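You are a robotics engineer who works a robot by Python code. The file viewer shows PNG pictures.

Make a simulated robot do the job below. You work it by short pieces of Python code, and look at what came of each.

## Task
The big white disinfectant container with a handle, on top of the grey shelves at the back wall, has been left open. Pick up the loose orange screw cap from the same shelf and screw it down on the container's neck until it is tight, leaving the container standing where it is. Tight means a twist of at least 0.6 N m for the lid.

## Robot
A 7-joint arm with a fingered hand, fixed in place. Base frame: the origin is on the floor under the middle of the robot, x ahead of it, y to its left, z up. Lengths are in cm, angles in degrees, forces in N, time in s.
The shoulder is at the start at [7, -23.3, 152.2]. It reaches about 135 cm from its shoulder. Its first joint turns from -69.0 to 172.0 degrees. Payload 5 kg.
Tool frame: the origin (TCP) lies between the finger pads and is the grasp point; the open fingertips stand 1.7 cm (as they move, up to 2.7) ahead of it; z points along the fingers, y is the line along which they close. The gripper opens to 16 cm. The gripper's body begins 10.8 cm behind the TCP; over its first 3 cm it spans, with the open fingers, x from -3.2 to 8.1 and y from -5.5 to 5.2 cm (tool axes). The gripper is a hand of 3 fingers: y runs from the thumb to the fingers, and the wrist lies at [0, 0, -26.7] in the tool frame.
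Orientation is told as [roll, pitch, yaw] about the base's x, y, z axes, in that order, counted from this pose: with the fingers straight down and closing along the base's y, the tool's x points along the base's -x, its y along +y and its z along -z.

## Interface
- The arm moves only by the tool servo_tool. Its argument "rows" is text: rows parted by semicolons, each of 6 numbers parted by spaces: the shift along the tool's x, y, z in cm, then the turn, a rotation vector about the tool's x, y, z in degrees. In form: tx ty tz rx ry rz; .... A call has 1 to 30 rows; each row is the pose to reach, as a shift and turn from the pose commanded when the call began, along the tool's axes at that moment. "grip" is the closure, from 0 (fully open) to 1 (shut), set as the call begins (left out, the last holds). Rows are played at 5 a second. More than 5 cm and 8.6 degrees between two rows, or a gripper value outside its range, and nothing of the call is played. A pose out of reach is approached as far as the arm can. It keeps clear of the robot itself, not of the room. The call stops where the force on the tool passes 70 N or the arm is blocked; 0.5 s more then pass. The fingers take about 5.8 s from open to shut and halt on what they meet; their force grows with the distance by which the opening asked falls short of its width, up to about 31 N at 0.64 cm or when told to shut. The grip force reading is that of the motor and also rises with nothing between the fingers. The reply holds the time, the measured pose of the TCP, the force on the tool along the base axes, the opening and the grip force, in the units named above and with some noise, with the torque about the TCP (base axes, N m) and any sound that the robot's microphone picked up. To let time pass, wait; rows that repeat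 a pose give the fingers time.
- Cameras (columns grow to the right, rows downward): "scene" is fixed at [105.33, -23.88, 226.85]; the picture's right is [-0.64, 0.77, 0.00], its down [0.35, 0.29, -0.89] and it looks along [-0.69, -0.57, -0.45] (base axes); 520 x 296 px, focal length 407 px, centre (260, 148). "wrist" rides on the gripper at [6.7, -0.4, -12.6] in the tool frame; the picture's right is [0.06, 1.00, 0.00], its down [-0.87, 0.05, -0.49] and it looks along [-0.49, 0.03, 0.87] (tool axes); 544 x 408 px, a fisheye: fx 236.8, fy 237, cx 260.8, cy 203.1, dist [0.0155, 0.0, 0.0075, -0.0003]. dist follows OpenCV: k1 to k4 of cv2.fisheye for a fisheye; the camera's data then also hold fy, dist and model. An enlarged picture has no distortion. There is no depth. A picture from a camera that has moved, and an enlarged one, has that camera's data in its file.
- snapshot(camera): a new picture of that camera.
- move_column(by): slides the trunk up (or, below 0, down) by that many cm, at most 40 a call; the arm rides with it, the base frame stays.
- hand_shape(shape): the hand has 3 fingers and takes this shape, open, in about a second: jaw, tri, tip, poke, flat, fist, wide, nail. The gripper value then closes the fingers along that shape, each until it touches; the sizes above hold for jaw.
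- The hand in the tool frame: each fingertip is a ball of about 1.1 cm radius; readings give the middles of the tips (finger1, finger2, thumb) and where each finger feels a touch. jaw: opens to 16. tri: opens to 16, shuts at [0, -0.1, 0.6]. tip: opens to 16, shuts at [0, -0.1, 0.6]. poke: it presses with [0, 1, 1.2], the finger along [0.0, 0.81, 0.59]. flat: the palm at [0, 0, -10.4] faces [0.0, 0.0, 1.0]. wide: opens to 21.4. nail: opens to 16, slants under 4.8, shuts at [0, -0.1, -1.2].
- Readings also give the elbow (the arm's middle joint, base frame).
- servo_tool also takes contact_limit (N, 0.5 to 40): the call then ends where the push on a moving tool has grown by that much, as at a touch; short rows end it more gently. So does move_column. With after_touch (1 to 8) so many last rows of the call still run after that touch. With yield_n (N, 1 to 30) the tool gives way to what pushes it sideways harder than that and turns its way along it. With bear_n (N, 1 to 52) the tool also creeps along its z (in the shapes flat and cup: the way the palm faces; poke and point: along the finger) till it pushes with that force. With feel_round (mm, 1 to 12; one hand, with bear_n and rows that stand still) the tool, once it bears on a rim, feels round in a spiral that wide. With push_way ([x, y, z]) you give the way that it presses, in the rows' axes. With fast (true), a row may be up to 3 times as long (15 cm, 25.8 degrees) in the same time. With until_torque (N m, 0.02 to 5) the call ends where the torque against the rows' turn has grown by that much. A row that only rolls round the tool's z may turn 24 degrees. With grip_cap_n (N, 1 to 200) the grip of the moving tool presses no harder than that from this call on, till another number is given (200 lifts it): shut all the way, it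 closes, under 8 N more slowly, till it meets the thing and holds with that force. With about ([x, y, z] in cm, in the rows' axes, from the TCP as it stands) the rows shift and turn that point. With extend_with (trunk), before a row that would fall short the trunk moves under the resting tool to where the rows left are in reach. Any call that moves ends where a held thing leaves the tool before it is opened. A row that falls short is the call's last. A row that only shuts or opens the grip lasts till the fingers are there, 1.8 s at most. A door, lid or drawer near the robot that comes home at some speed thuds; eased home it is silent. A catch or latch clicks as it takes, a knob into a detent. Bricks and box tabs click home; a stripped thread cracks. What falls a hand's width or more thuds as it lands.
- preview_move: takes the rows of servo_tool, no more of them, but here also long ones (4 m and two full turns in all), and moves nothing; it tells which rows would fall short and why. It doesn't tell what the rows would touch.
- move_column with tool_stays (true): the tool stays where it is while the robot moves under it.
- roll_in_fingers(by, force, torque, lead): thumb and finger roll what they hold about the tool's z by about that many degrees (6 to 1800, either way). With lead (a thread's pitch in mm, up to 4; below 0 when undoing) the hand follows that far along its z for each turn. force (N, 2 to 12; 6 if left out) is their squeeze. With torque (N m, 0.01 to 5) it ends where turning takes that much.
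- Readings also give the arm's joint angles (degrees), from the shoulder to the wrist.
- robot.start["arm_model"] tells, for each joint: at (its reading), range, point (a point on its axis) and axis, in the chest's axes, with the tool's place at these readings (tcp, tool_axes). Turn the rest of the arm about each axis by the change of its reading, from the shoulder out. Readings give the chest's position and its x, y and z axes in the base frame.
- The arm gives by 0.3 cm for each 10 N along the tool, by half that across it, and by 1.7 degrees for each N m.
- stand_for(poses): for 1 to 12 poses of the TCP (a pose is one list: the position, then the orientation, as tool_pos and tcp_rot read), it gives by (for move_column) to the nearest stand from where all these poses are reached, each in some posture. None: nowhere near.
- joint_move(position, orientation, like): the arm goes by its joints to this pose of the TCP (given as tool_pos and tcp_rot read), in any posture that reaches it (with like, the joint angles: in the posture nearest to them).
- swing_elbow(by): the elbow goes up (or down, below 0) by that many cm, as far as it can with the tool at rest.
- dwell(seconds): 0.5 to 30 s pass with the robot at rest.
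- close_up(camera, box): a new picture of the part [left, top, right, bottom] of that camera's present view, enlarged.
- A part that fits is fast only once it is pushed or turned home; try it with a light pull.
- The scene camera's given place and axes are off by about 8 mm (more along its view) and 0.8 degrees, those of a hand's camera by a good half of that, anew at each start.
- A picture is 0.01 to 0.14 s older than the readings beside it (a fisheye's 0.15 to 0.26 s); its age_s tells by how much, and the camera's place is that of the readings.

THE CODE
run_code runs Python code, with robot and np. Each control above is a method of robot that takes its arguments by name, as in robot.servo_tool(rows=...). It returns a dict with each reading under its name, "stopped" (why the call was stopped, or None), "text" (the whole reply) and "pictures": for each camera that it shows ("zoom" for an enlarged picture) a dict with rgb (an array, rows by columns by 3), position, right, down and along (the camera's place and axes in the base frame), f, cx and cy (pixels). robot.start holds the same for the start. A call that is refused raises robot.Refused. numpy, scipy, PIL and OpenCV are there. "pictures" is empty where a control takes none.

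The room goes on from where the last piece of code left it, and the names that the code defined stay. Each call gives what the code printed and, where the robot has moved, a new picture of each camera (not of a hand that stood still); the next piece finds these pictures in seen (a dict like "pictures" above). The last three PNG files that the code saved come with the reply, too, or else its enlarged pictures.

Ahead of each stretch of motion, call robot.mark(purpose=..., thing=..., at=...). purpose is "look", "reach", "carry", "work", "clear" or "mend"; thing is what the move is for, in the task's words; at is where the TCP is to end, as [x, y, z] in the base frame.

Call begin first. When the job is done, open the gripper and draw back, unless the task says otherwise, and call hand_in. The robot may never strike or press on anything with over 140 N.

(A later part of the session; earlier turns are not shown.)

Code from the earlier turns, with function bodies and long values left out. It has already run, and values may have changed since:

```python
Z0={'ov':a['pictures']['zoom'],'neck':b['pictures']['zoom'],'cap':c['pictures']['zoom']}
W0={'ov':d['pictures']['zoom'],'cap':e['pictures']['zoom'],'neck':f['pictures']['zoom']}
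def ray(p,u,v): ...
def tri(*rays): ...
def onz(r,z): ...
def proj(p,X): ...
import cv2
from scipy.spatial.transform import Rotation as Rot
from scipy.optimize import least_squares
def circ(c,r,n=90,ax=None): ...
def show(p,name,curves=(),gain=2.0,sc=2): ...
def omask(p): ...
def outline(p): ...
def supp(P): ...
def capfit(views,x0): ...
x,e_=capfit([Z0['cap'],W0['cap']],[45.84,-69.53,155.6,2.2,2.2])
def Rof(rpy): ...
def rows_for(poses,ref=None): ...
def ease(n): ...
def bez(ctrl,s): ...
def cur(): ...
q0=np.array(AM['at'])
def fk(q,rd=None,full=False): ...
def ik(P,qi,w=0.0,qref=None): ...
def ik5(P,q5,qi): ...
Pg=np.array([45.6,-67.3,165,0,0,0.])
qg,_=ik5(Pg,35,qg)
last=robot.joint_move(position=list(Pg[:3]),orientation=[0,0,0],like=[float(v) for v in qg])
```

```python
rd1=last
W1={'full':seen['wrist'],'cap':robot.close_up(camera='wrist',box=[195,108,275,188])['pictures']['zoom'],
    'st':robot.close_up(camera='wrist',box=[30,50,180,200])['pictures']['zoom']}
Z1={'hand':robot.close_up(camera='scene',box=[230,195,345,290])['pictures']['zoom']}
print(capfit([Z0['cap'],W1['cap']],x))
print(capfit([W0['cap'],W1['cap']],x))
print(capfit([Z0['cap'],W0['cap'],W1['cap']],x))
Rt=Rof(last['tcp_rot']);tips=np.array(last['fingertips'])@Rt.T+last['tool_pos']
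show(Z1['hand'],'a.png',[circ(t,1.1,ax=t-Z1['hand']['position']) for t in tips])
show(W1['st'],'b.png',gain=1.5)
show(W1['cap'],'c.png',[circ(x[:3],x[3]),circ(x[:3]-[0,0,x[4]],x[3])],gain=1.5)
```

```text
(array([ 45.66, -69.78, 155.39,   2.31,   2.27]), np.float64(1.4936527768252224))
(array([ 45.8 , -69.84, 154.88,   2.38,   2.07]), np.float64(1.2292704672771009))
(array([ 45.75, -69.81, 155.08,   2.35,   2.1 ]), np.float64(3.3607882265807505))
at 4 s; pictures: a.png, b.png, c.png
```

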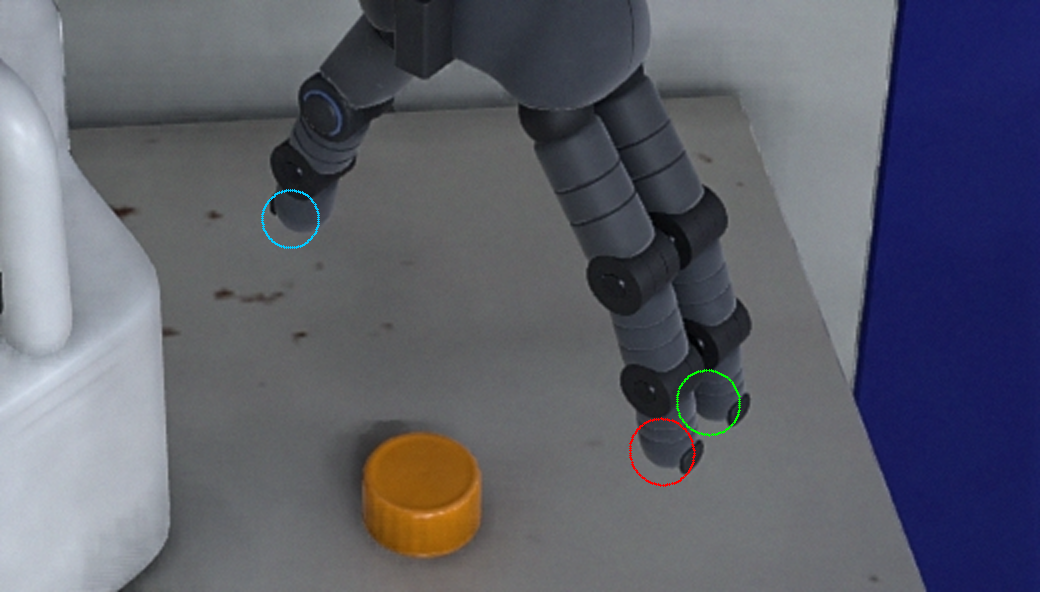

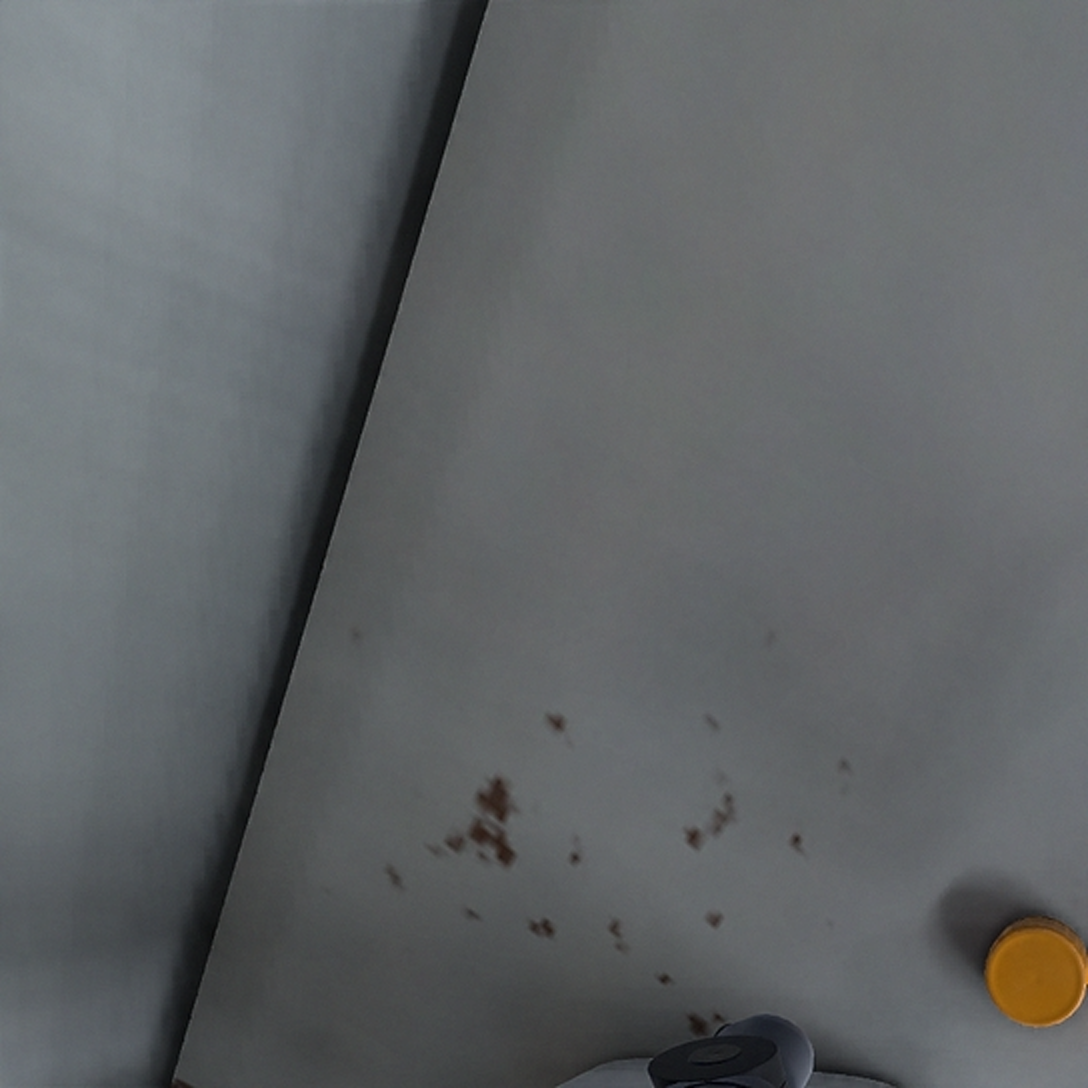

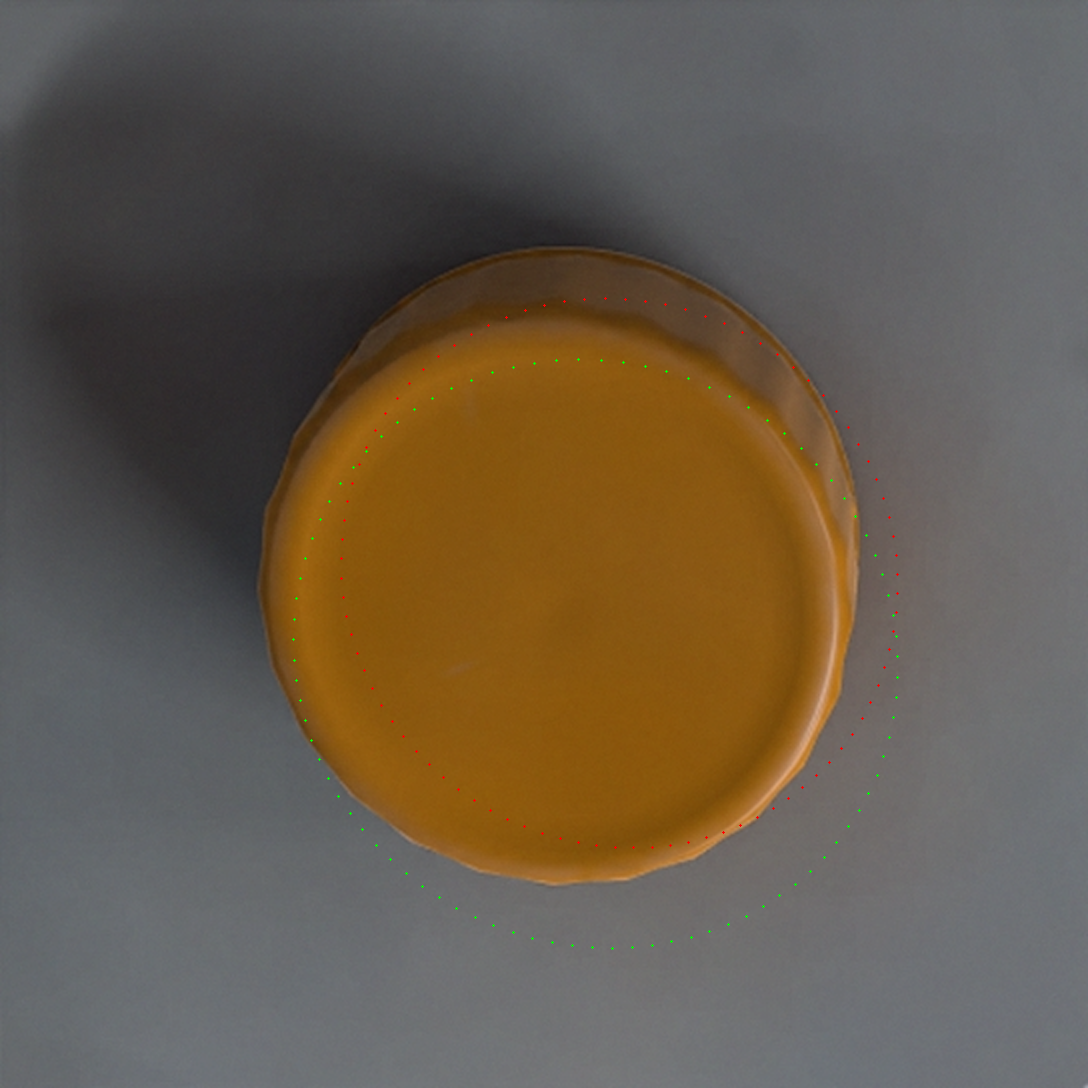

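```python
tgt=[45.8,-69.9,156.3,0,0,0]
path=[bez([cur(),[45.8,-69.9,162,0,0,0],tgt],s) for s in ease(13)]
pv=robot.preview_move(rows=rows_for(path))['text'];print(pv)
more=[[45.8,-69.9,154.5,0,0,0],[46.5,-69,162,0,0,10],[51,-67,172,0,0,40],[55,-70,182,0,0,70],[57,-77,186,0,0,110],[58.1,-84.7,186,0,0,150],[58.1,-84.7,181,0,0,150],[58.1,-84.7,181,0,0,40],[58.1,-84.7,181,0,0,-50],[58.1,-84.7,181,0,0,-100],[58.1,-84.7,181,0,0,-140]]
print('   ',robot.preview_move(rows=rows_for(path+more))['text'].split('\n')[0])
if 'would fall short' not in pv:
    last=robot.servo_tool(rows=rows_for(path),grip=0.56)
    print(last['text'])
```

```text
every row is in reach
fingertips at the last pose, as now bent (base frame): [[44.4, -61.0, 155.7], [47.4, -61.1, 155.7], [45.8, -79.3, 155.8]]
    would fall short: row 18 (row 18: joint 1 at its end (1 is at the shoulder); short by 7.5 cm and 36.0 degrees; another posture of the arm reaches the last pose; with extend_with the robot looks for a place from which the rows are in reach)
clock: 7.0
tool_pos: [45.77, -69.89, 156.45]
tcp_rot: [0.0, 0.2, 0.2]
contact_force: [0.8, 0.1, -0.7]
wrist_torque: [0.01, 0.01, -0.02]
gripper_width: 7.01
gripper_force: 0.0
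shape: jaw
fingertips: [[1.56, 4.44, 0.55], [-1.51, 4.51, 0.53], [-0.01, -4.68, 0.5]]
joint angles: [156.2, -1.2, 108.7, 109.7, 42.9, 55.4, 57.7]
elbow: [30.88, -25.91, 203.33]
joints allow a turn about the tool's z of: [120.0, -240.0]
trunk travel left (down, up): [-91.2, 2.8]
chest position: [0.52, -0.71, 152.19]
chest axes: [[1.0, 0.0, -0.003], [0.0, 1.0, 0.0042], [0.003, -0.0042, 1.0]]
at 7 s; pictures: scene, wrist
```

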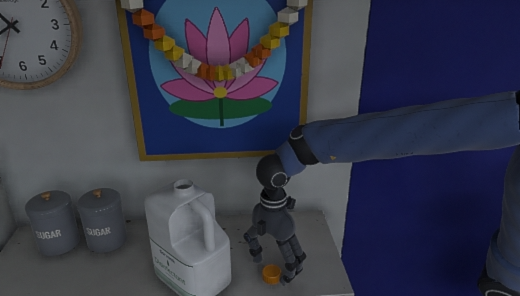

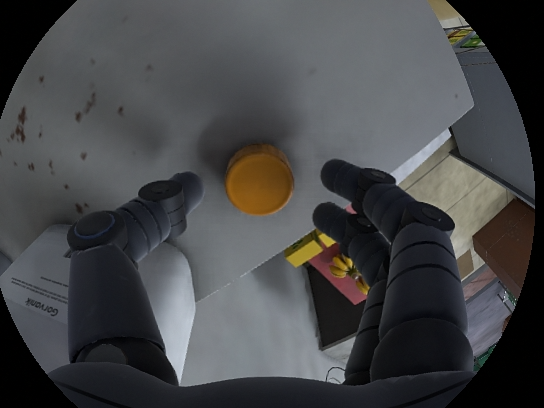

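```python
rd2=last
W2={'full':seen['wrist'],'cap':robot.close_up(camera='wrist',box=[160,95,360,295])['pictures']['zoom']}
Z2={'hand':robot.close_up(camera='scene',box=[232,240,320,290])['pictures']['zoom']}
def omask(p):
    im=cv2.GaussianBlur(p['rgb'],(3,3),0).astype(float)
    m=((im[...,0]-im[...,2])>0.3*im[...,0])&(im[...,0]>20)&(im[...,1]<0.85*im[...,0])
    n,l,st,_=cv2.connectedComponentsWithStats(m.astype(np.uint8))
    return (l==1+np.argmax(st[1:,4])).astype(np.uint8)
x2,e_=capfit([W1['cap'],W2['cap']],x);print(x2,e_)
print(capfit([W0['cap'],W1['cap'],W2['cap']],x))
def tipsof(rd): return np.array(rd['fingertips'])@Rof(rd['tcp_rot']).T+rd['tool_pos']
tips=tipsof(last)
show(Z2['hand'],'a.png',[circ(t,1.1,ax=t-Z2['hand']['position']) for t in tips]+[circ(x2[:3],x2[3]),circ(x2[:3]-[0,0,x2[4]],x2[3])])
show(W2['cap'],'c.png',[circ(t,1.1,ax=t-W2['cap']['position']) for t in tips]+[circ(x2[:3],x2[3]),circ(x2[:3]-[0,0,x2[4]],x2[3])],gain=1.8)
```

```text
[ 45.95 -69.88 154.44   2.43   2.31] 0.8784677838615017
(array([ 45.81, -69.86, 154.8 ,   2.4 ,   2.04]), np.float64(1.6648273299083165))
at 7 s; pictures: a.png, c.png
```

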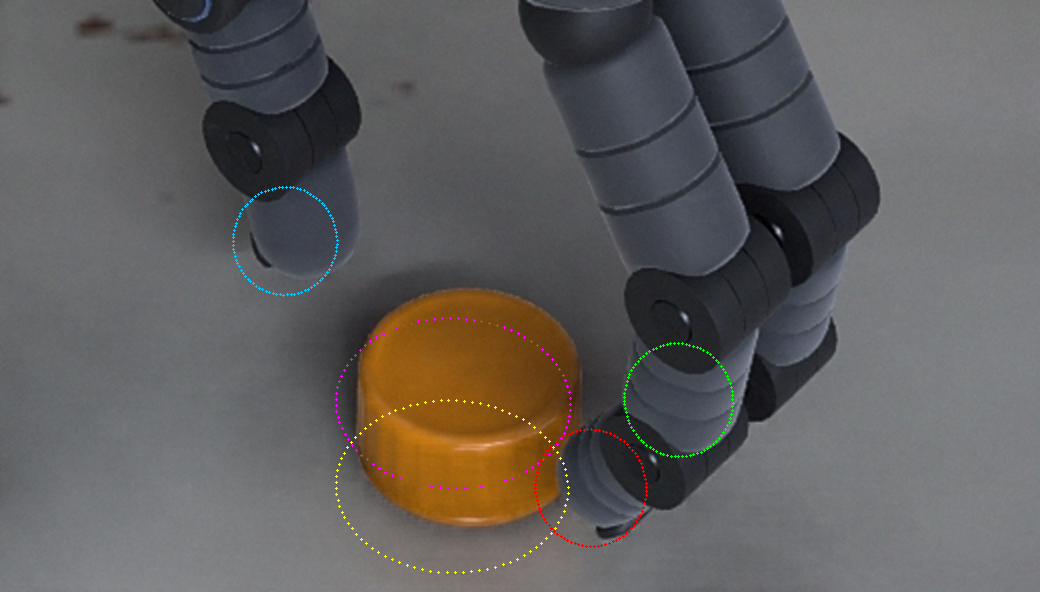

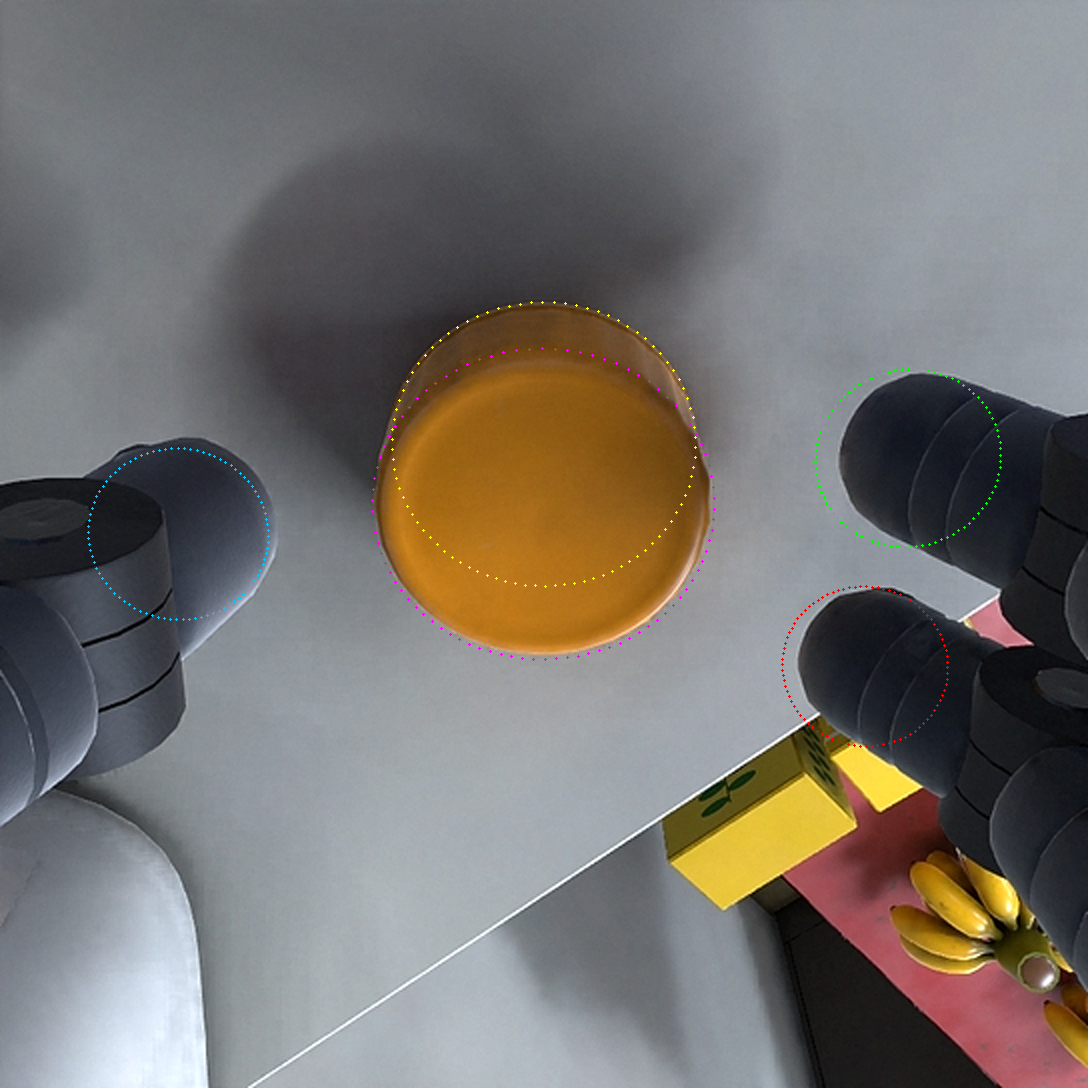

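```python
rd0=robot.start
def corr(p,e,rd=None):
    q=dict(p)
    if rd is None: dR=Rot.from_rotvec(e[3:],degrees=True).as_matrix();dt=e[:3]
    else:
        Rt=Rof(rd['tcp_rot']);dR=Rot.from_rotvec(Rt@e[3:],degrees=True).as_matrix();dt=Rt@e[:3]
    q['position']=np.array(p['position'])+dt
    for k in('right','down','along'): q[k]=dR@np.array(p[k])
    return q
def cappts(c,r,h,fl=0.3,ax=None):
    a=np.array([0,0,1.]) if ax is None else np.array(ax)/np.linalg.norm(ax)
    L=[circ(c-a*fl*(1-np.cos(t)),r-fl*(1-np.sin(t)),60,a) for t in np.linspace(0,np.pi/2,5)]
    return np.concatenate(L+[circ(c-a*h,r,60,a)])
# point observations: (picture, reading or None, 3D point or name, u, v, sigma px)
T0,T1,T2=tipsof(rd0),tipsof(rd1),tipsof(rd2)
S0=rd0['pictures']['scene']
OBS=[(Z1['hand'],None,T1[2],151,101.5,1.5),(Z1['hand'],None,T1[1],335,218,1.5),(Z1['hand'],None,T1[0],359,195.5,1.5),
 (Z2['hand'],None,T2[2],152.5,111,2),(Z2['hand'],None,T2[1],305,236,2.5),
 (S0,None,T0[2],338.5,175.5,1.2),(S0,None,T0[1],473,237,1.5),
 (W2['cap'],rd2,T2[2],93.5,262,2),(W2['cap'],rd2,T2[0],460,226,2.5),(W2['cap'],rd2,T2[1],436.5,330.5,2.5),
 (Z1['hand'],None,'s1',299/2,335/2,1),(W1['st'],rd1,'s1',797/2,842/2,1),(W0['ov'],rd0,'s1',309,307,1),(W2['full'],rd2,'s1',120.5,111,1),
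 (Z1['hand'],None,'s2',214/2,215/2,1),(W1['st'],rd1,'s2',556/2,722/2,1),(W0['ov'],rd0,'s2',241.5,269.5,1),(W2['full'],rd2,'s2',41,79,1),
 (Z1['hand'],None,'s3',223/2,294/2,1),(W1['st'],rd1,'s3',694/2,838/2,1),(W0['ov'],rd0,'s3',282,305.5,1),(W2['full'],rd2,'s3',78,116.5,1),
 (Z1['hand'],None,'s4',169/2,332/2,1.5),(W1['st'],rd1,'s4',714/2,919/2,1),(W0['ov'],rd0,'s4',291,333.5,1),(W2['full'],rd2,'s4',83.5,156.5,1),
 (Z0['neck'],None,'neck',221,114.3,1.5),(W0['neck'],rd0,'neck',118.5,468.5,1.2)]
NM=['s1','s2','s3','s4','neck']
CV=[(Z0['cap'],None),(W0['cap'],rd0),(W1['cap'],rd1),(W2['cap'],rd2)]
CS=[supp(outline(p))+0.3 for p,_ in CV]
def resB(v):
    es,ew,cp=v[:6],v[6:12],v[12:17];X=dict(zip(NM,v[17:].reshape(-1,3)))
    r=[es[:3]/0.7,es[3:]/0.6,ew[:3]/0.35,ew[3:]/0.35]
    for p,rd,P,u,w,sg in OBS:
        q=corr(p,es if rd is None else ew,rd)
        r.append((proj(q,X[P] if isinstance(P,str) else P)[0]-[u,w])/sg)
    pts=cappts(cp[:3],cp[3],cp[4])
    for (p,rd),s in zip(CV,CS):
        r.append((supp(proj(corr(p,es if rd is None else ew,rd),pts))-s)/5)
    r.append(np.array([X[k][2]-(cp[2]-cp[4]) for k in NM[:4]])/0.05)
    return np.concatenate(r)
v0=np.r_[np.zeros(12),45.8,-69.9,154.8,2.38,2.3,np.concatenate([onz(ray(o[0],o[3],o[4]),152.6) for o in OBS[10:26:4]]),58.1,-84.9,179.5]
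rB=least_squares(resB,v0);vB=rB.x
sd=np.sqrt(np.diag(np.linalg.inv(rB.jac.T@rB.jac)))
print('scene',vB[:6],'wrist',vB[6:12]);print('cap',vB[12:17],sd[12:17]);print(vB[17:].reshape(-1,3),sd[-3:]);print(rB.fun[:68])
```

```text
scene [ 0.29  0.53  0.29  0.02 -0.18  0.41] wrist [-0.18 -0.12  0.1  -0.07  0.08  0.01]
cap [ 45.95 -69.96 154.83   2.39   2.21] [0.04 0.03 0.07 0.02 0.09]
[[ 41.14 -80.67 152.62]
 [ 37.41 -89.23 152.61]
 [ 41.25 -85.07 152.61]
 [ 44.69 -85.2  152.62]
 [ 58.27 -85.38 179.58]] [0.13 0.27 0.2 ]
[ 0.42  0.75  0.42  0.03 -0.3   0.68 -0.52 -0.35  0.28 -0.19  0.22  0.04
  0.13  1.82  0.04  1.45 -0.52  0.24  0.5  -0.75 -0.07 -1.48 -0.49  0.69
  0.63 -0.93 -0.46  0.71 -0.09 -0.46  0.45 -0.2  -0.13  0.15 -0.35 -0.13
  0.24 -0.14  0.29  0.07 -0.44 -0.24  0.32 -0.03  0.02 -0.44  0.08  0.05
 -0.07 -0.02  0.24 -0.35 -0.66 -0.07  0.34  0.43 -0.54  0.12  0.5  -0.03
 -0.82 -0.17  0.28 -0.14 -0.16 -0.42  0.5  -0.26]
at 7 s; pictures: none, as the robot has not moved
```

```python
ES,EW=vB[:6].copy(),vB[6:12].copy()
tgt=[45.93,-70.03,154.55,0,0,0]
path=[bez([cur(),tgt],s) for s in ease(4)]
last=robot.servo_tool(rows=rows_for(path),grip=0.64,contact_limit=5)
print(last['text'])
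if not last['stopped']:
    last=robot.servo_tool(rows='0 0 0 0 0 0',grip=1.0)
    print(last['text'])
```

```text
clock: 8.4
tool_pos: [46.05, -70.21, 154.43]
tcp_rot: [0.1, -0.3, -0.3]
contact_force: [0.0, -0.8, 2.2]
wrist_torque: [0.07, 0.02, 0.02]
gripper_width: 5.65
gripper_force: 0.0
shape: jaw
fingertips: [[1.5, 3.87, 0.71], [-1.53, 3.9, 0.71], [0.03, -4.09, 0.51]]
touch: [[1.75, 3.78, 1.95], [-1.31, 3.89, 1.89], -]
joint angles: [155.1, -0.5, 108.7, 110.5, 42.6, 53.2, 57.3]
elbow: [31.96, -26.53, 202.74]
joints allow a turn about the tool's z of: [120.0, -240.0]
trunk travel left (down, up): [-91.2, 2.8]
chest position: [0.5, -0.7, 152.18]
chest axes: [[1.0, 0.0, -0.0028], [0.0, 1.0, 0.0042], [0.0028, -0.0042, 1.0]]
clock: 10.3
tool_pos: [46.12, -70.22, 154.29]
tcp_rot: [0.0, -0.2, -0.3]
contact_force: [0.9, -0.6, -0.4]
mean force: [-0.05, 0.18, 1.0]
wrist_torque: [0.03, 0.01, -0.02]
gripper_width: 3.91
gripper_force: 30.4
shape: jaw
fingertips: [[1.43, 3.01, 0.48], [-1.49, 2.98, 0.67], [0.03, -2.92, 0.42]]
touch: [[1.12, 2.28, 0.64], [-1.21, 2.29, 0.61], [0.13, -2.11, 0.4]]
joint angles: [155.0, -0.5, 108.7, 110.6, 42.6, 53.1, 57.3]
elbow: [32.01, -26.35, 202.57]
joints allow a turn about the tool's z of: [120.0, -240.0]
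trunk travel left (down, up): [-91.2, 2.8]
chest position: [0.51, -0.69, 152.18]
chest axes: [[1.0, 0.0, -0.0029], [0.0, 1.0, 0.0041], [0.0029, -0.0041, 1.0]]
at 10 s; pictures: scene, wrist
```

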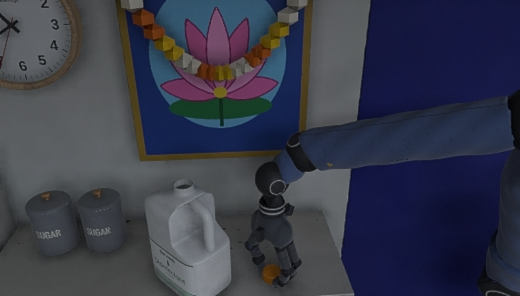

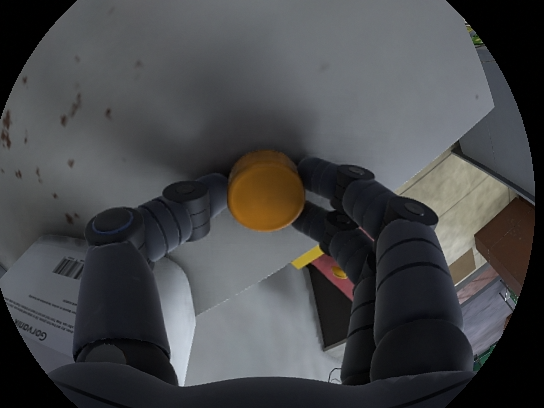

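```python
rd3=last
W3={'cap':robot.close_up(camera='wrist',box=[195,120,335,260])['pictures']['zoom']}
Z3={'hand':robot.close_up(camera='scene',box=[232,245,320,295])['pictures']['zoom']}
def inhand(p,rd,tilt=False):
    q=corr(p,EW,rd);s=supp(outline(p))+0.3;Rt=Rof(rd['tcp_rot']);p0=np.array(rd['tool_pos'])
    def res(v):
        ax=Rt@np.array([v[3],v[4],-1.])
        return np.r_[supp(proj(q,cappts(p0+Rt@v[:3],2.39,2.21,ax=ax)))-s,v[3:]*(10 if tilt else 1e4)]
    r=least_squares(res,[0,0,-.5,0,0],loss='soft_l1');return r.x,np.std(r.fun)
print(inhand(W3['cap'],rd3),inhand(W3['cap'],rd3,True))
v,_=inhand(W3['cap'],rd3);c=np.array(rd3['tool_pos'])+Rof(rd3['tcp_rot'])@v[:3];print(c)
show(corr(W3['cap'],EW,rd3),'a.png',[circ(c-[0,0,.3],2.39),circ(c-[0,0,2.21],2.39)],gain=1.8)
show(corr(Z3['hand'],ES),'b.png',[circ(c-[0,0,.3],2.39),circ(c-[0,0,2.21],2.39)])
for yaw in (150,190):
  for c1,c2 in (([46,-68,172],[56,-64,190]),([48,-66,170],[62,-62,188]),([46,-70,175],[50,-70,189]),([46,-66,168],[68,-60,188])):
    path=[bez([cur(),c1+[0,0,yaw*0.15],c2+[0,0,yaw*0.6],[58.27,-85.38,185.5,0,0,yaw]],s) for s in ease(30)]
    print(yaw,c1,c2,robot.preview_move(rows=rows_for(path))['text'].split('\n')[0])
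```

```text
(array([ 0.12,  0.2 , -0.54,  0.  ,  0.  ]), np.float64(1.6117672799902565)) (array([ 0.06,  0.26, -0.53, -0.03,  0.04]), np.float64(1.3282340708024096))
[ 46.   -70.02 154.83]
150 [46, -68, 172] [56, -64, 190] would fall short: row 18, 19, 20, 21, 22, 23, 24, 25 (row 18: joint 1 at its end (1 is at the shoulder); short by 1.3 cm and 6.0 degrees; another posture of the arm reaches the last pose; with extend_with the robot looks for a place from which the rows are in reach)
150 [48, -66, 170] [62, -62, 188] every row is in reach
150 [46, -70, 175] [50, -70, 189] would fall short: row 18, 19, 20, 21, 22, 23, 24, 25, 26, 27, 28 (row 18: joint 1 at its end (1 is at the shoulder); short by 1.7 cm and 8.0 degrees; another posture of the arm reaches the last pose; with extend_with the robot looks for a place from which the rows are in reach)
150 [46, -66, 168] [68, -60, 188] every row is in reach
190 [46, -68, 172] [56, -64, 190] would fall short: row 18, 19, 20, 21, 22, 23, 24, 25 (row 18: joint 1 at its end (1 is at the shoulder); short by 1.1 cm and 7.0 degrees; another posture of the arm reaches the last pose; with extend_with the robot looks for a place from which the rows are in reach)
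190 [48, -66, 170] [62, -62, 188] every row is in reach
190 [46, -70, 175] [50, -70, 189] would fall short: row 17, 18, 19, 20, 21, 22, 23, 24, 25, 26, 27 (row 17: joint 1 at its end (1 is at the shoulder); short by 0.6 cm and 4.0 degrees; another posture of the arm reaches the last pose; with extend_with the robot looks for a place from which the rows are in reach)
190 [46, -66, 168] [68, -60, 188] every row is in reach
at 10 s; pictures: scene, wrist, a.png, b.png
```

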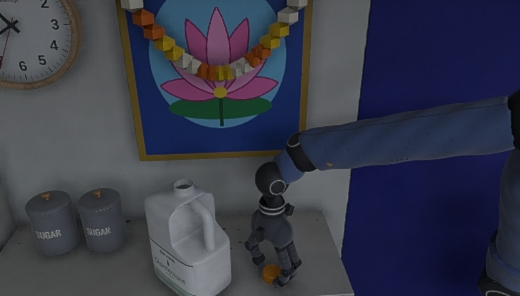

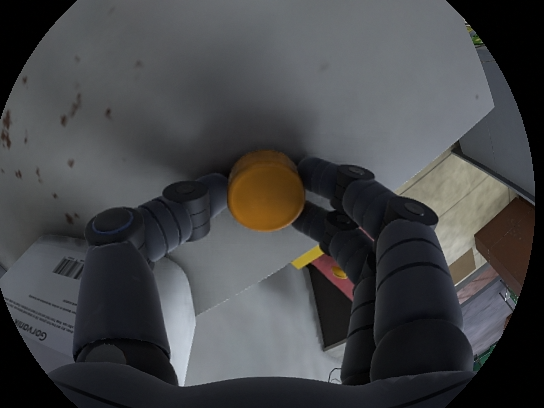

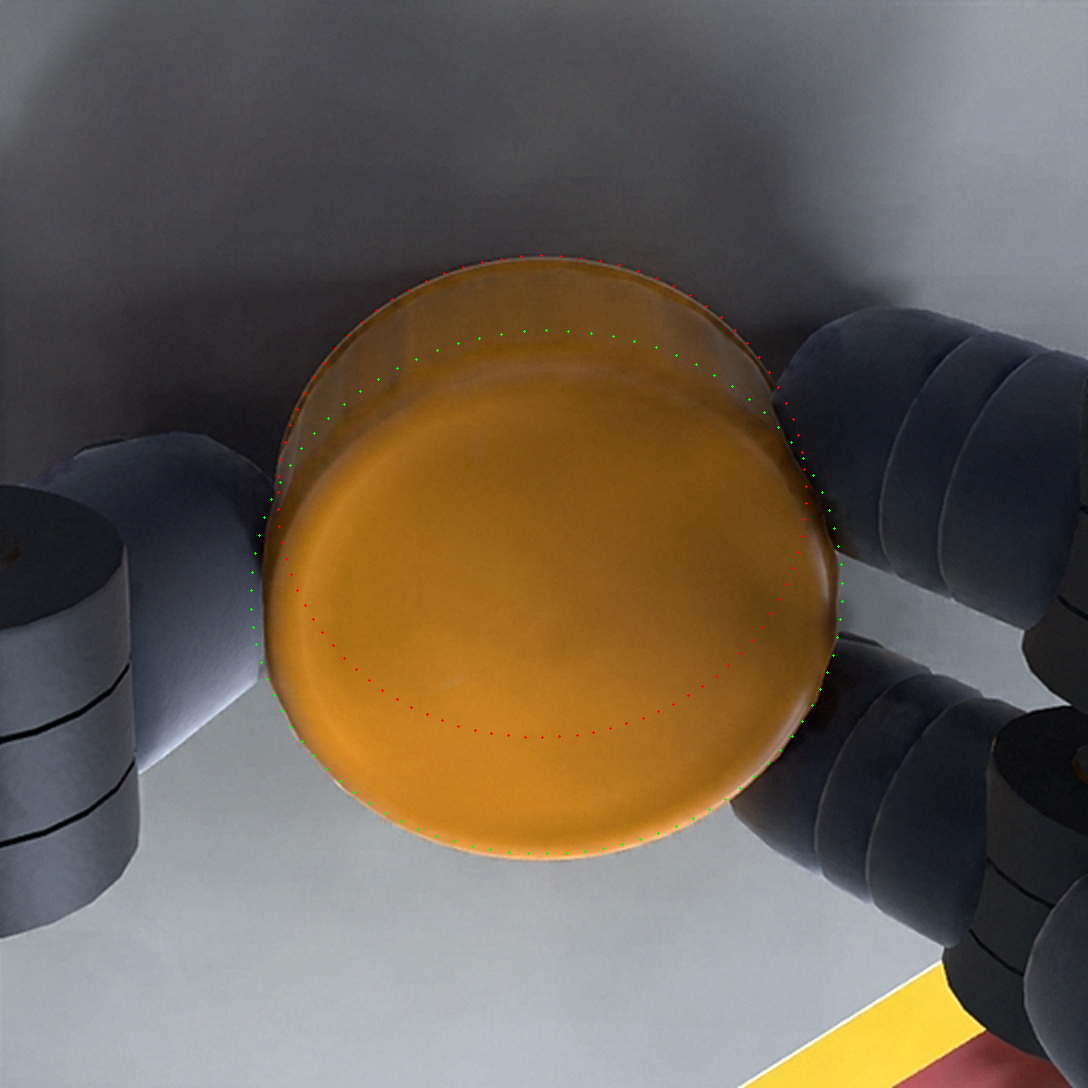

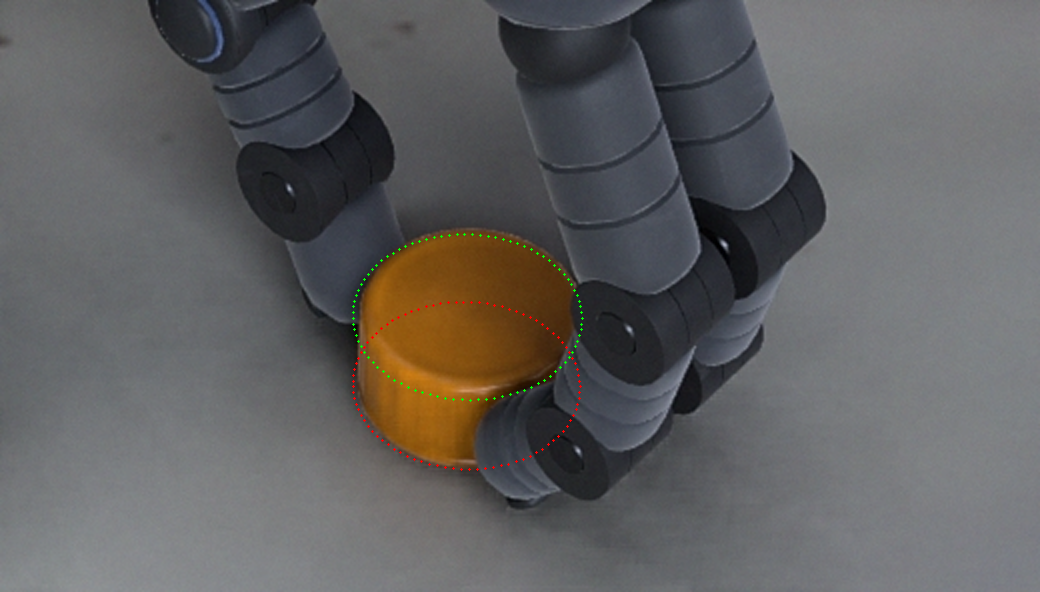

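```python
def rows_for(poses,ref=None):
    ref=ref or last
    p0=np.array(ref['tool_pos']);Rr=Rof(ref['tcp_rot'])
    out=[];prev=np.zeros(3)
    for P in poses:
        t=Rr.T@(np.array(P[:3])-p0)
        rv=Rot.from_matrix(Rr.T@Rof(P[3:])).as_rotvec(degrees=True)
        n=np.linalg.norm(rv)
        if n>90:
            alt=rv*(n-360)/n
            if np.linalg.norm(alt-prev)<np.linalg.norm(rv-prev): rv=alt
        prev=rv
        out.append(' '.join('%.3f'%v for v in np.r_[t,rv]))
    return '; '.join(out)
def carry(yaw,n=30):
    w=np.minimum(1,np.minimum(np.arange(1,n+1)/5,np.arange(n,0,-1)/3));Y=np.cumsum(w)/w.sum()*yaw
    return [np.r_[bez([cur()[:3],[47,-67,170],[63,-61,189],[58.27,-85.3,184.3]],s),0,0,y] for s,y in zip(ease(n),Y)]
for yaw in (190,200,210,220,230):
    print(yaw,robot.preview_move(rows=rows_for(carry(yaw)+[[58.27,-85.3,179.5,0,0,yaw]]) if False else rows_for(carry(yaw)))['text'].split('\n')[0])
print(np.array(carry(200))[:,[0,1,2,5]])
```

```text
190 every row is in reach
200 every row is in reach
210 every row is in reach
220 every row is in reach
230 every row is in reach
[[ 46.16 -70.09 154.94   1.48]
 [ 46.25 -69.91 155.79   4.44]
 [ 46.38 -69.69 156.82   8.89]
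 [ 46.59 -69.43 158.03  14.81]
 [ 46.87 -69.14 159.39  22.22]
 [ 47.25 -68.82 160.89  29.63]
 [ 47.72 -68.49 162.52  37.04]
 [ 48.3  -68.15 164.25  44.44]
 [ 48.97 -67.84 166.05  51.85]
 [ 49.73 -67.55 167.91  59.26]
 [ 50.57 -67.33 169.79  66.67]
 [ 51.46 -67.18 171.66  74.07]
 [ 52.4  -67.14 173.5   81.48]
 [ 53.35 -67.22 175.27  88.89]
 [ 54.3  -67.44 176.95  96.3 ]
 [ 55.21 -67.82 178.51 103.7 ]
 [ 56.07 -68.38 179.93 111.11]
 [ 56.84 -69.12 181.18 118.52]
 [ 57.52 -70.04 182.27 125.93]
 [ 58.09 -71.14 183.16 133.33]
 [ 58.54 -72.4  183.88 140.74]
 [ 58.86 -73.8  184.41 148.15]
 [ 59.06 -75.31 184.76 155.56]
 [ 59.14 -76.9  184.96 162.96]
 [ 59.12 -78.53 185.03 170.37]
 [ 59.02 -80.14 184.98 177.78]
 [ 58.85 -81.67 184.85 185.19]
 [ 58.66 -83.09 184.68 192.59]
 [ 58.45 -84.31 184.48 197.53]
 [ 58.27 -85.3  184.3  200.  ]]
at 10 s; pictures: scene, wrist
```

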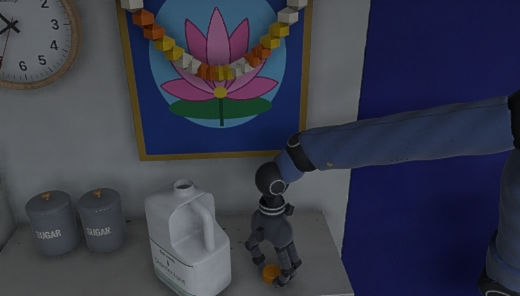

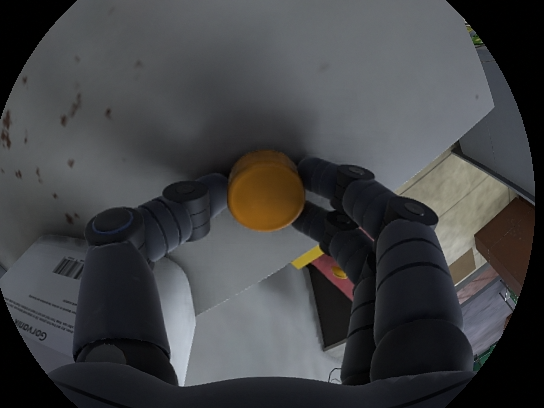

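```python
n=30
w=np.minimum(1,np.minimum(np.arange(1,n+1)/5,np.arange(n,0,-1)/3));Y=np.cumsum(w)/w.sum()*210
Rt=Rof([0,0,210]);off=Rt@[0.1,0.2,0]
end=np.array([58.27,-85.35,185.3])-off
path=[np.r_[bez([cur()[:3],[47,-67,170],[63,-61,189],end],s),0,0,y] for s,y in zip(ease(n),Y)]
pv=robot.preview_move(rows=rows_for(path))['text'];print(pv)
if 'would fall short' not in pv:
    robot.mark(purpose='carry',thing='orange screw cap',at=[58.2,-85.3,180.0])
    last=robot.servo_tool(rows=rows_for(path));print(last['text'])
```

```text
every row is in reach
fingertips at the last pose, as now bent (base frame): [[60.6, -87.1, 184.9], [58.0, -88.6, 184.9], [56.4, -82.7, 185.1]]
clock: 17.0
tool_pos: [57.98, -85.27, 185.52]
tcp_rot: [0.2, 0.2, -150.2]
contact_force: [-0.6, 0.1, 0.7]
wrist_torque: [-0.02, 0.02, -0.04]
gripper_width: 3.91
gripper_force: 30.5
shape: jaw
fingertips: [[1.43, 3.01, 0.48], [-1.49, 2.98, 0.67], [0.03, -2.92, 0.42]]
touch: [[1.23, 2.28, 0.6], [-1.18, 2.29, 0.63], [0.11, -2.03, 0.37]]
joint angles: [165.5, 31.0, 144.0, 46.2, 51.0, 109.2, -114.7]
elbow: [21.67, -54.23, 197.05]
joints allow a turn about the tool's z of: [360.0, -60.0]
trunk travel left (down, up): [-91.2, 2.8]
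chest position: [0.46, -0.81, 152.17]
chest axes: [[1.0, 0.0, -0.0028], [0.0, 1.0, 0.0057], [0.0028, -0.0057, 1.0]]
at 17 s; pictures: scene, wrist
```

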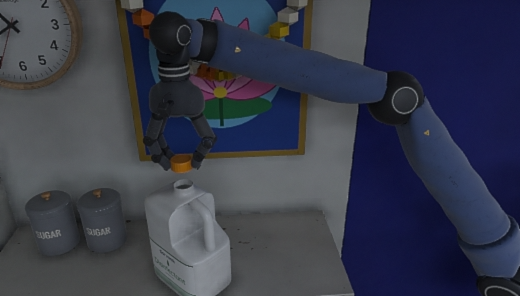

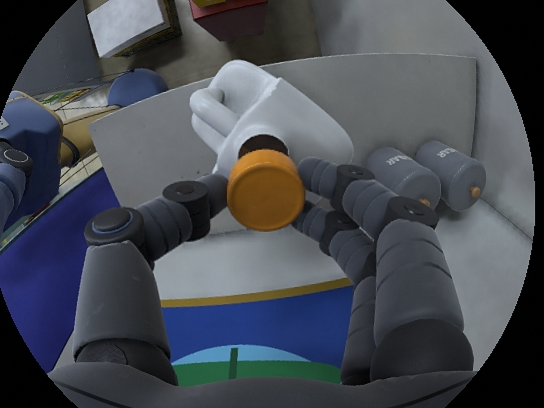

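```python
rd4=last
W4=robot.close_up(camera='wrist',box=[205,115,325,235])['pictures']['zoom']
Z4=robot.close_up(camera='scene',box=[137,148,227,199])['pictures']['zoom']
v,e_=inhand(W4,rd4);print(v,e_,inhand(W4,rd4,True))
c=np.array(rd4['tool_pos'])+Rof(rd4['tcp_rot'])@v[:3];print(c)
N=vB[-3:].copy()
show(corr(W4,EW,rd4),'a.png',[circ(c-[0,0,.3],2.39),circ(c-[0,0,2.21],2.39),circ(N,2.11)],gain=1.4)
show(corr(Z4,ES),'b.png',[circ(c-[0,0,.3],2.39),circ(c-[0,0,2.21],2.39),circ(N,2.11)])
```

```text
[ 0.05  0.11 -0.41  0.    0.  ] 12.01028527849269 (array([ 0.16,  0.17, -0.45,  0.04,  0.05]), np.float64(11.315164880003442))
[ 58.08 -85.34 185.93]
at 17 s; pictures: a.png, b.png
```

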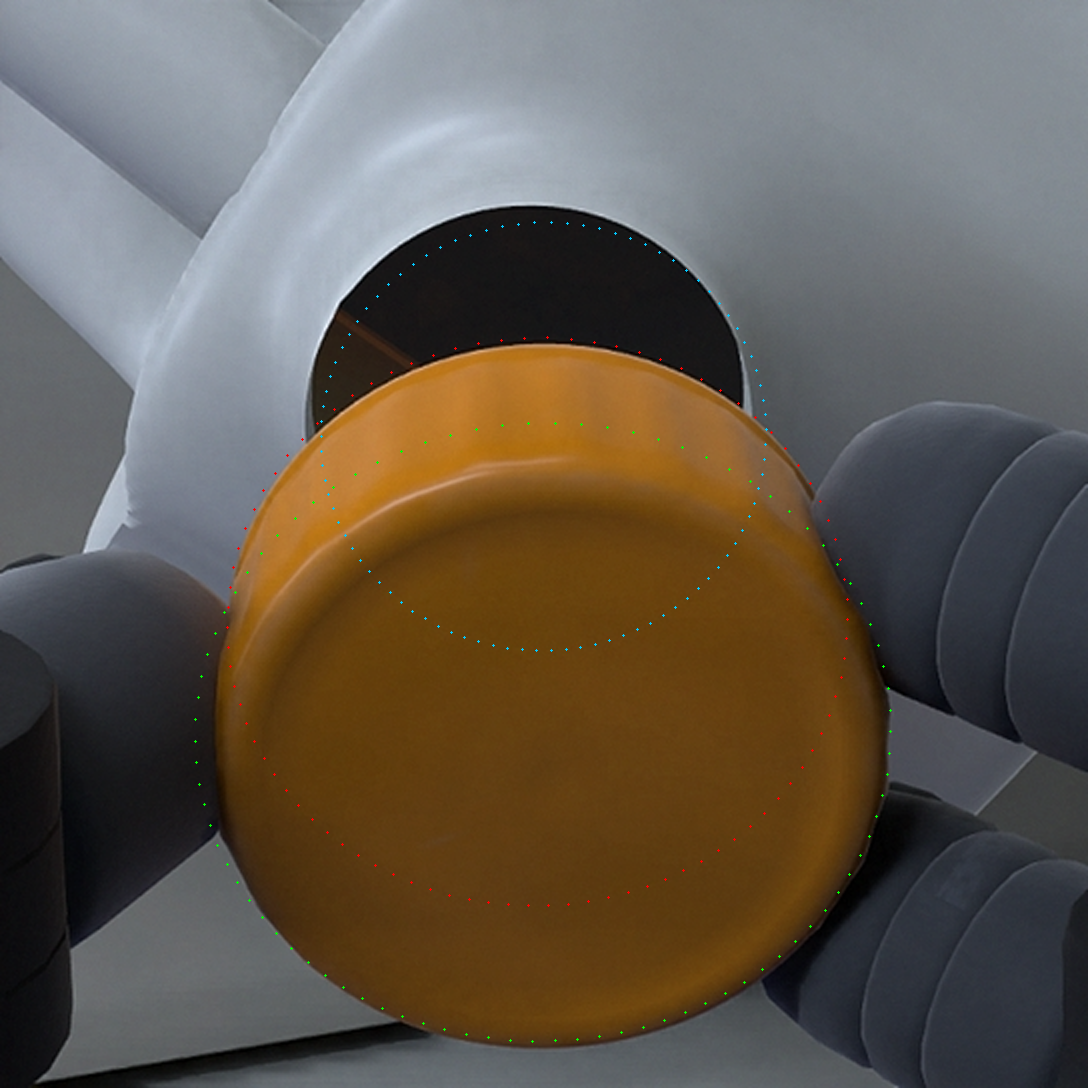

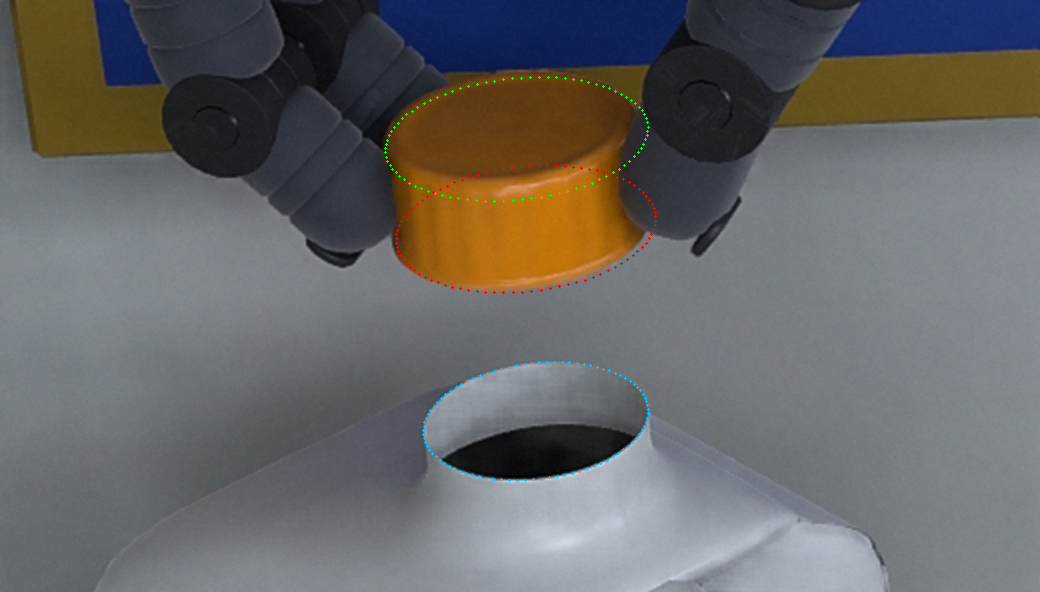

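```python
from scipy.ndimage import map_coordinates
qw=corr(W4,EW,rd4);qs=corr(Z4,ES)
g=W4['rgb'].astype(float).mean(2);rim=[]
for a_ in np.radians(np.linspace(-150,-30,25)):
    rr=np.linspace(90,125,141);u=264.5+rr*np.cos(a_);vv=210+rr*np.sin(a_)
    pr=map_coordinates(g,[vv-.5,u-.5],order=1);k=np.argmax(np.gradient(np.convolve(pr,np.ones(5)/5,'same'))[5:-5])+5
    rim.append([u[k],vv[k]])
for z in (179.3,179.6,179.9):
    P=np.array([onz(ray(qw,*q),z) for q in rim])
    r=least_squares(lambda v:np.hypot(P[:,0]-v[0],P[:,1]-v[1])-v[2],[58,-85,2.1])
    r2=least_squares(lambda v:np.hypot(P[:,0]-v[0],P[:,1]-v[1])-2.11,[58,-85])
    print(z,r.x,r2.x,'scene',onz(ray(qs,536/2,421/2),z))
Rt=Rof(rd4['tcp_rot']);p0=np.array(rd4['tool_pos'])
print('cap bottom by hand',p0+Rt@[0.1,0.2,1.67],'by scene',onz(ray(qs,523/2,227/2),p0[2]-1.67))
print(W4['position'],rd4['pictures']['wrist']['position'] if rd4['pictures'] else None,seen['wrist']['position'],p0+Rt@[6.7,-.4,-12.6])
print([robot.snapshot(camera='wrist')['pictures']['wrist']['position'] for _ in range(3)])
```

```text
179.3 [ 58.24 -85.23   2.15] [ 58.27 -85.21] scene [ 58.03 -85.71 179.3 ]
179.6 [ 58.32 -85.17   2.11] [ 58.32 -85.17] scene [ 58.33 -85.31 179.6 ]
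179.9 [ 58.4  -85.11   2.08] [ 58.37 -85.13] scene [ 58.63 -84.92 179.9 ]
cap bottom by hand [ 58.17 -85.4  183.85] by scene [ 58.26 -85.2  183.85]
[ 63.5  -81.54 197.98] None [ 63.5  -81.54 197.98] [ 63.54 -81.58 198.14]
[array([ 63.5 , -81.54, 197.98]), array([ 63.5 , -81.54, 197.98]), array([ 63.5 , -81.54, 197.98])]
at 17 s; pictures: none, as the robot has not moved
```

```python
c0=np.array(cur())
dz=[-0.5,-1.0,-1.5,-2,-2.5,-3,-3.5,-3.9,-4.2,-4.5,-4.8,-5.1,-5.4,-5.7,-6.0,-6.3]
path=[c0+np.r_[np.array([0.16,0.13])*min(1,(i+1)/4),d,0,0,0] for i,d in enumerate(dz)]
last=robot.servo_tool(rows=rows_for(path),contact_limit=4);print(last['text'])
rd5=last
Z5=robot.close_up(camera='scene',box=[137,158,227,209])['pictures']['zoom']
W5=robot.close_up(camera='wrist',box=[185,95,345,255])['pictures']['zoom']
N=np.array([58.33,-85.31,179.6])
c=np.array(last['tool_pos'])+Rof(last['tcp_rot'])@[0.1,0.2,1.67];print('cap bottom',c)
show(corr(Z5,ES),'b.png',[circ([N[0],N[1],c[2]],2.39),circ(N,2.11)])
show(corr(W5,EW,last),'a.png',[circ(c,2.39),circ(c+[0,0,1.91],2.39)],gain=1.4)
```

```text
clock: 19.0
tool_pos: [57.99, -85.22, 182.58]
tcp_rot: [0.2, 0.3, -150.2]
contact_force: [0.1, 0.0, 1.8]
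wrist_torque: [-0.05, -0.02, 0.0]
gripper_width: 3.9
gripper_force: 31.1
shape: jaw
fingertips: [[1.53, 2.91, 0.57], [-1.46, 2.91, 0.58], [0.05, -3.04, 0.33]]
touch: [[1.04, 2.34, 0.59], [-1.21, 2.2, 0.61], [0.06, -2.01, 0.4]]
joint angles: [165.1, 26.7, 135.8, 52.9, 46.6, 100.3, -123.5]
elbow: [22.45, -50.85, 198.8]
joints allow a turn about the tool's z of: [360.0, -60.0]
trunk travel left (down, up): [-91.1, 2.9]
chest position: [0.44, -0.8, 152.12]
chest axes: [[1.0, 0.0, -0.0027], [0.0, 1.0, 0.0057], [0.0027, -0.0057, 1.0]]
stopped in row 7: the force on the tool changed by as much as was asked; the commanded pose now lies on the row's line, as far along as the tool got
cap bottom [ 58.19 -85.34 180.91]
at 19 s; pictures: scene, wrist, b.png, a.png
```

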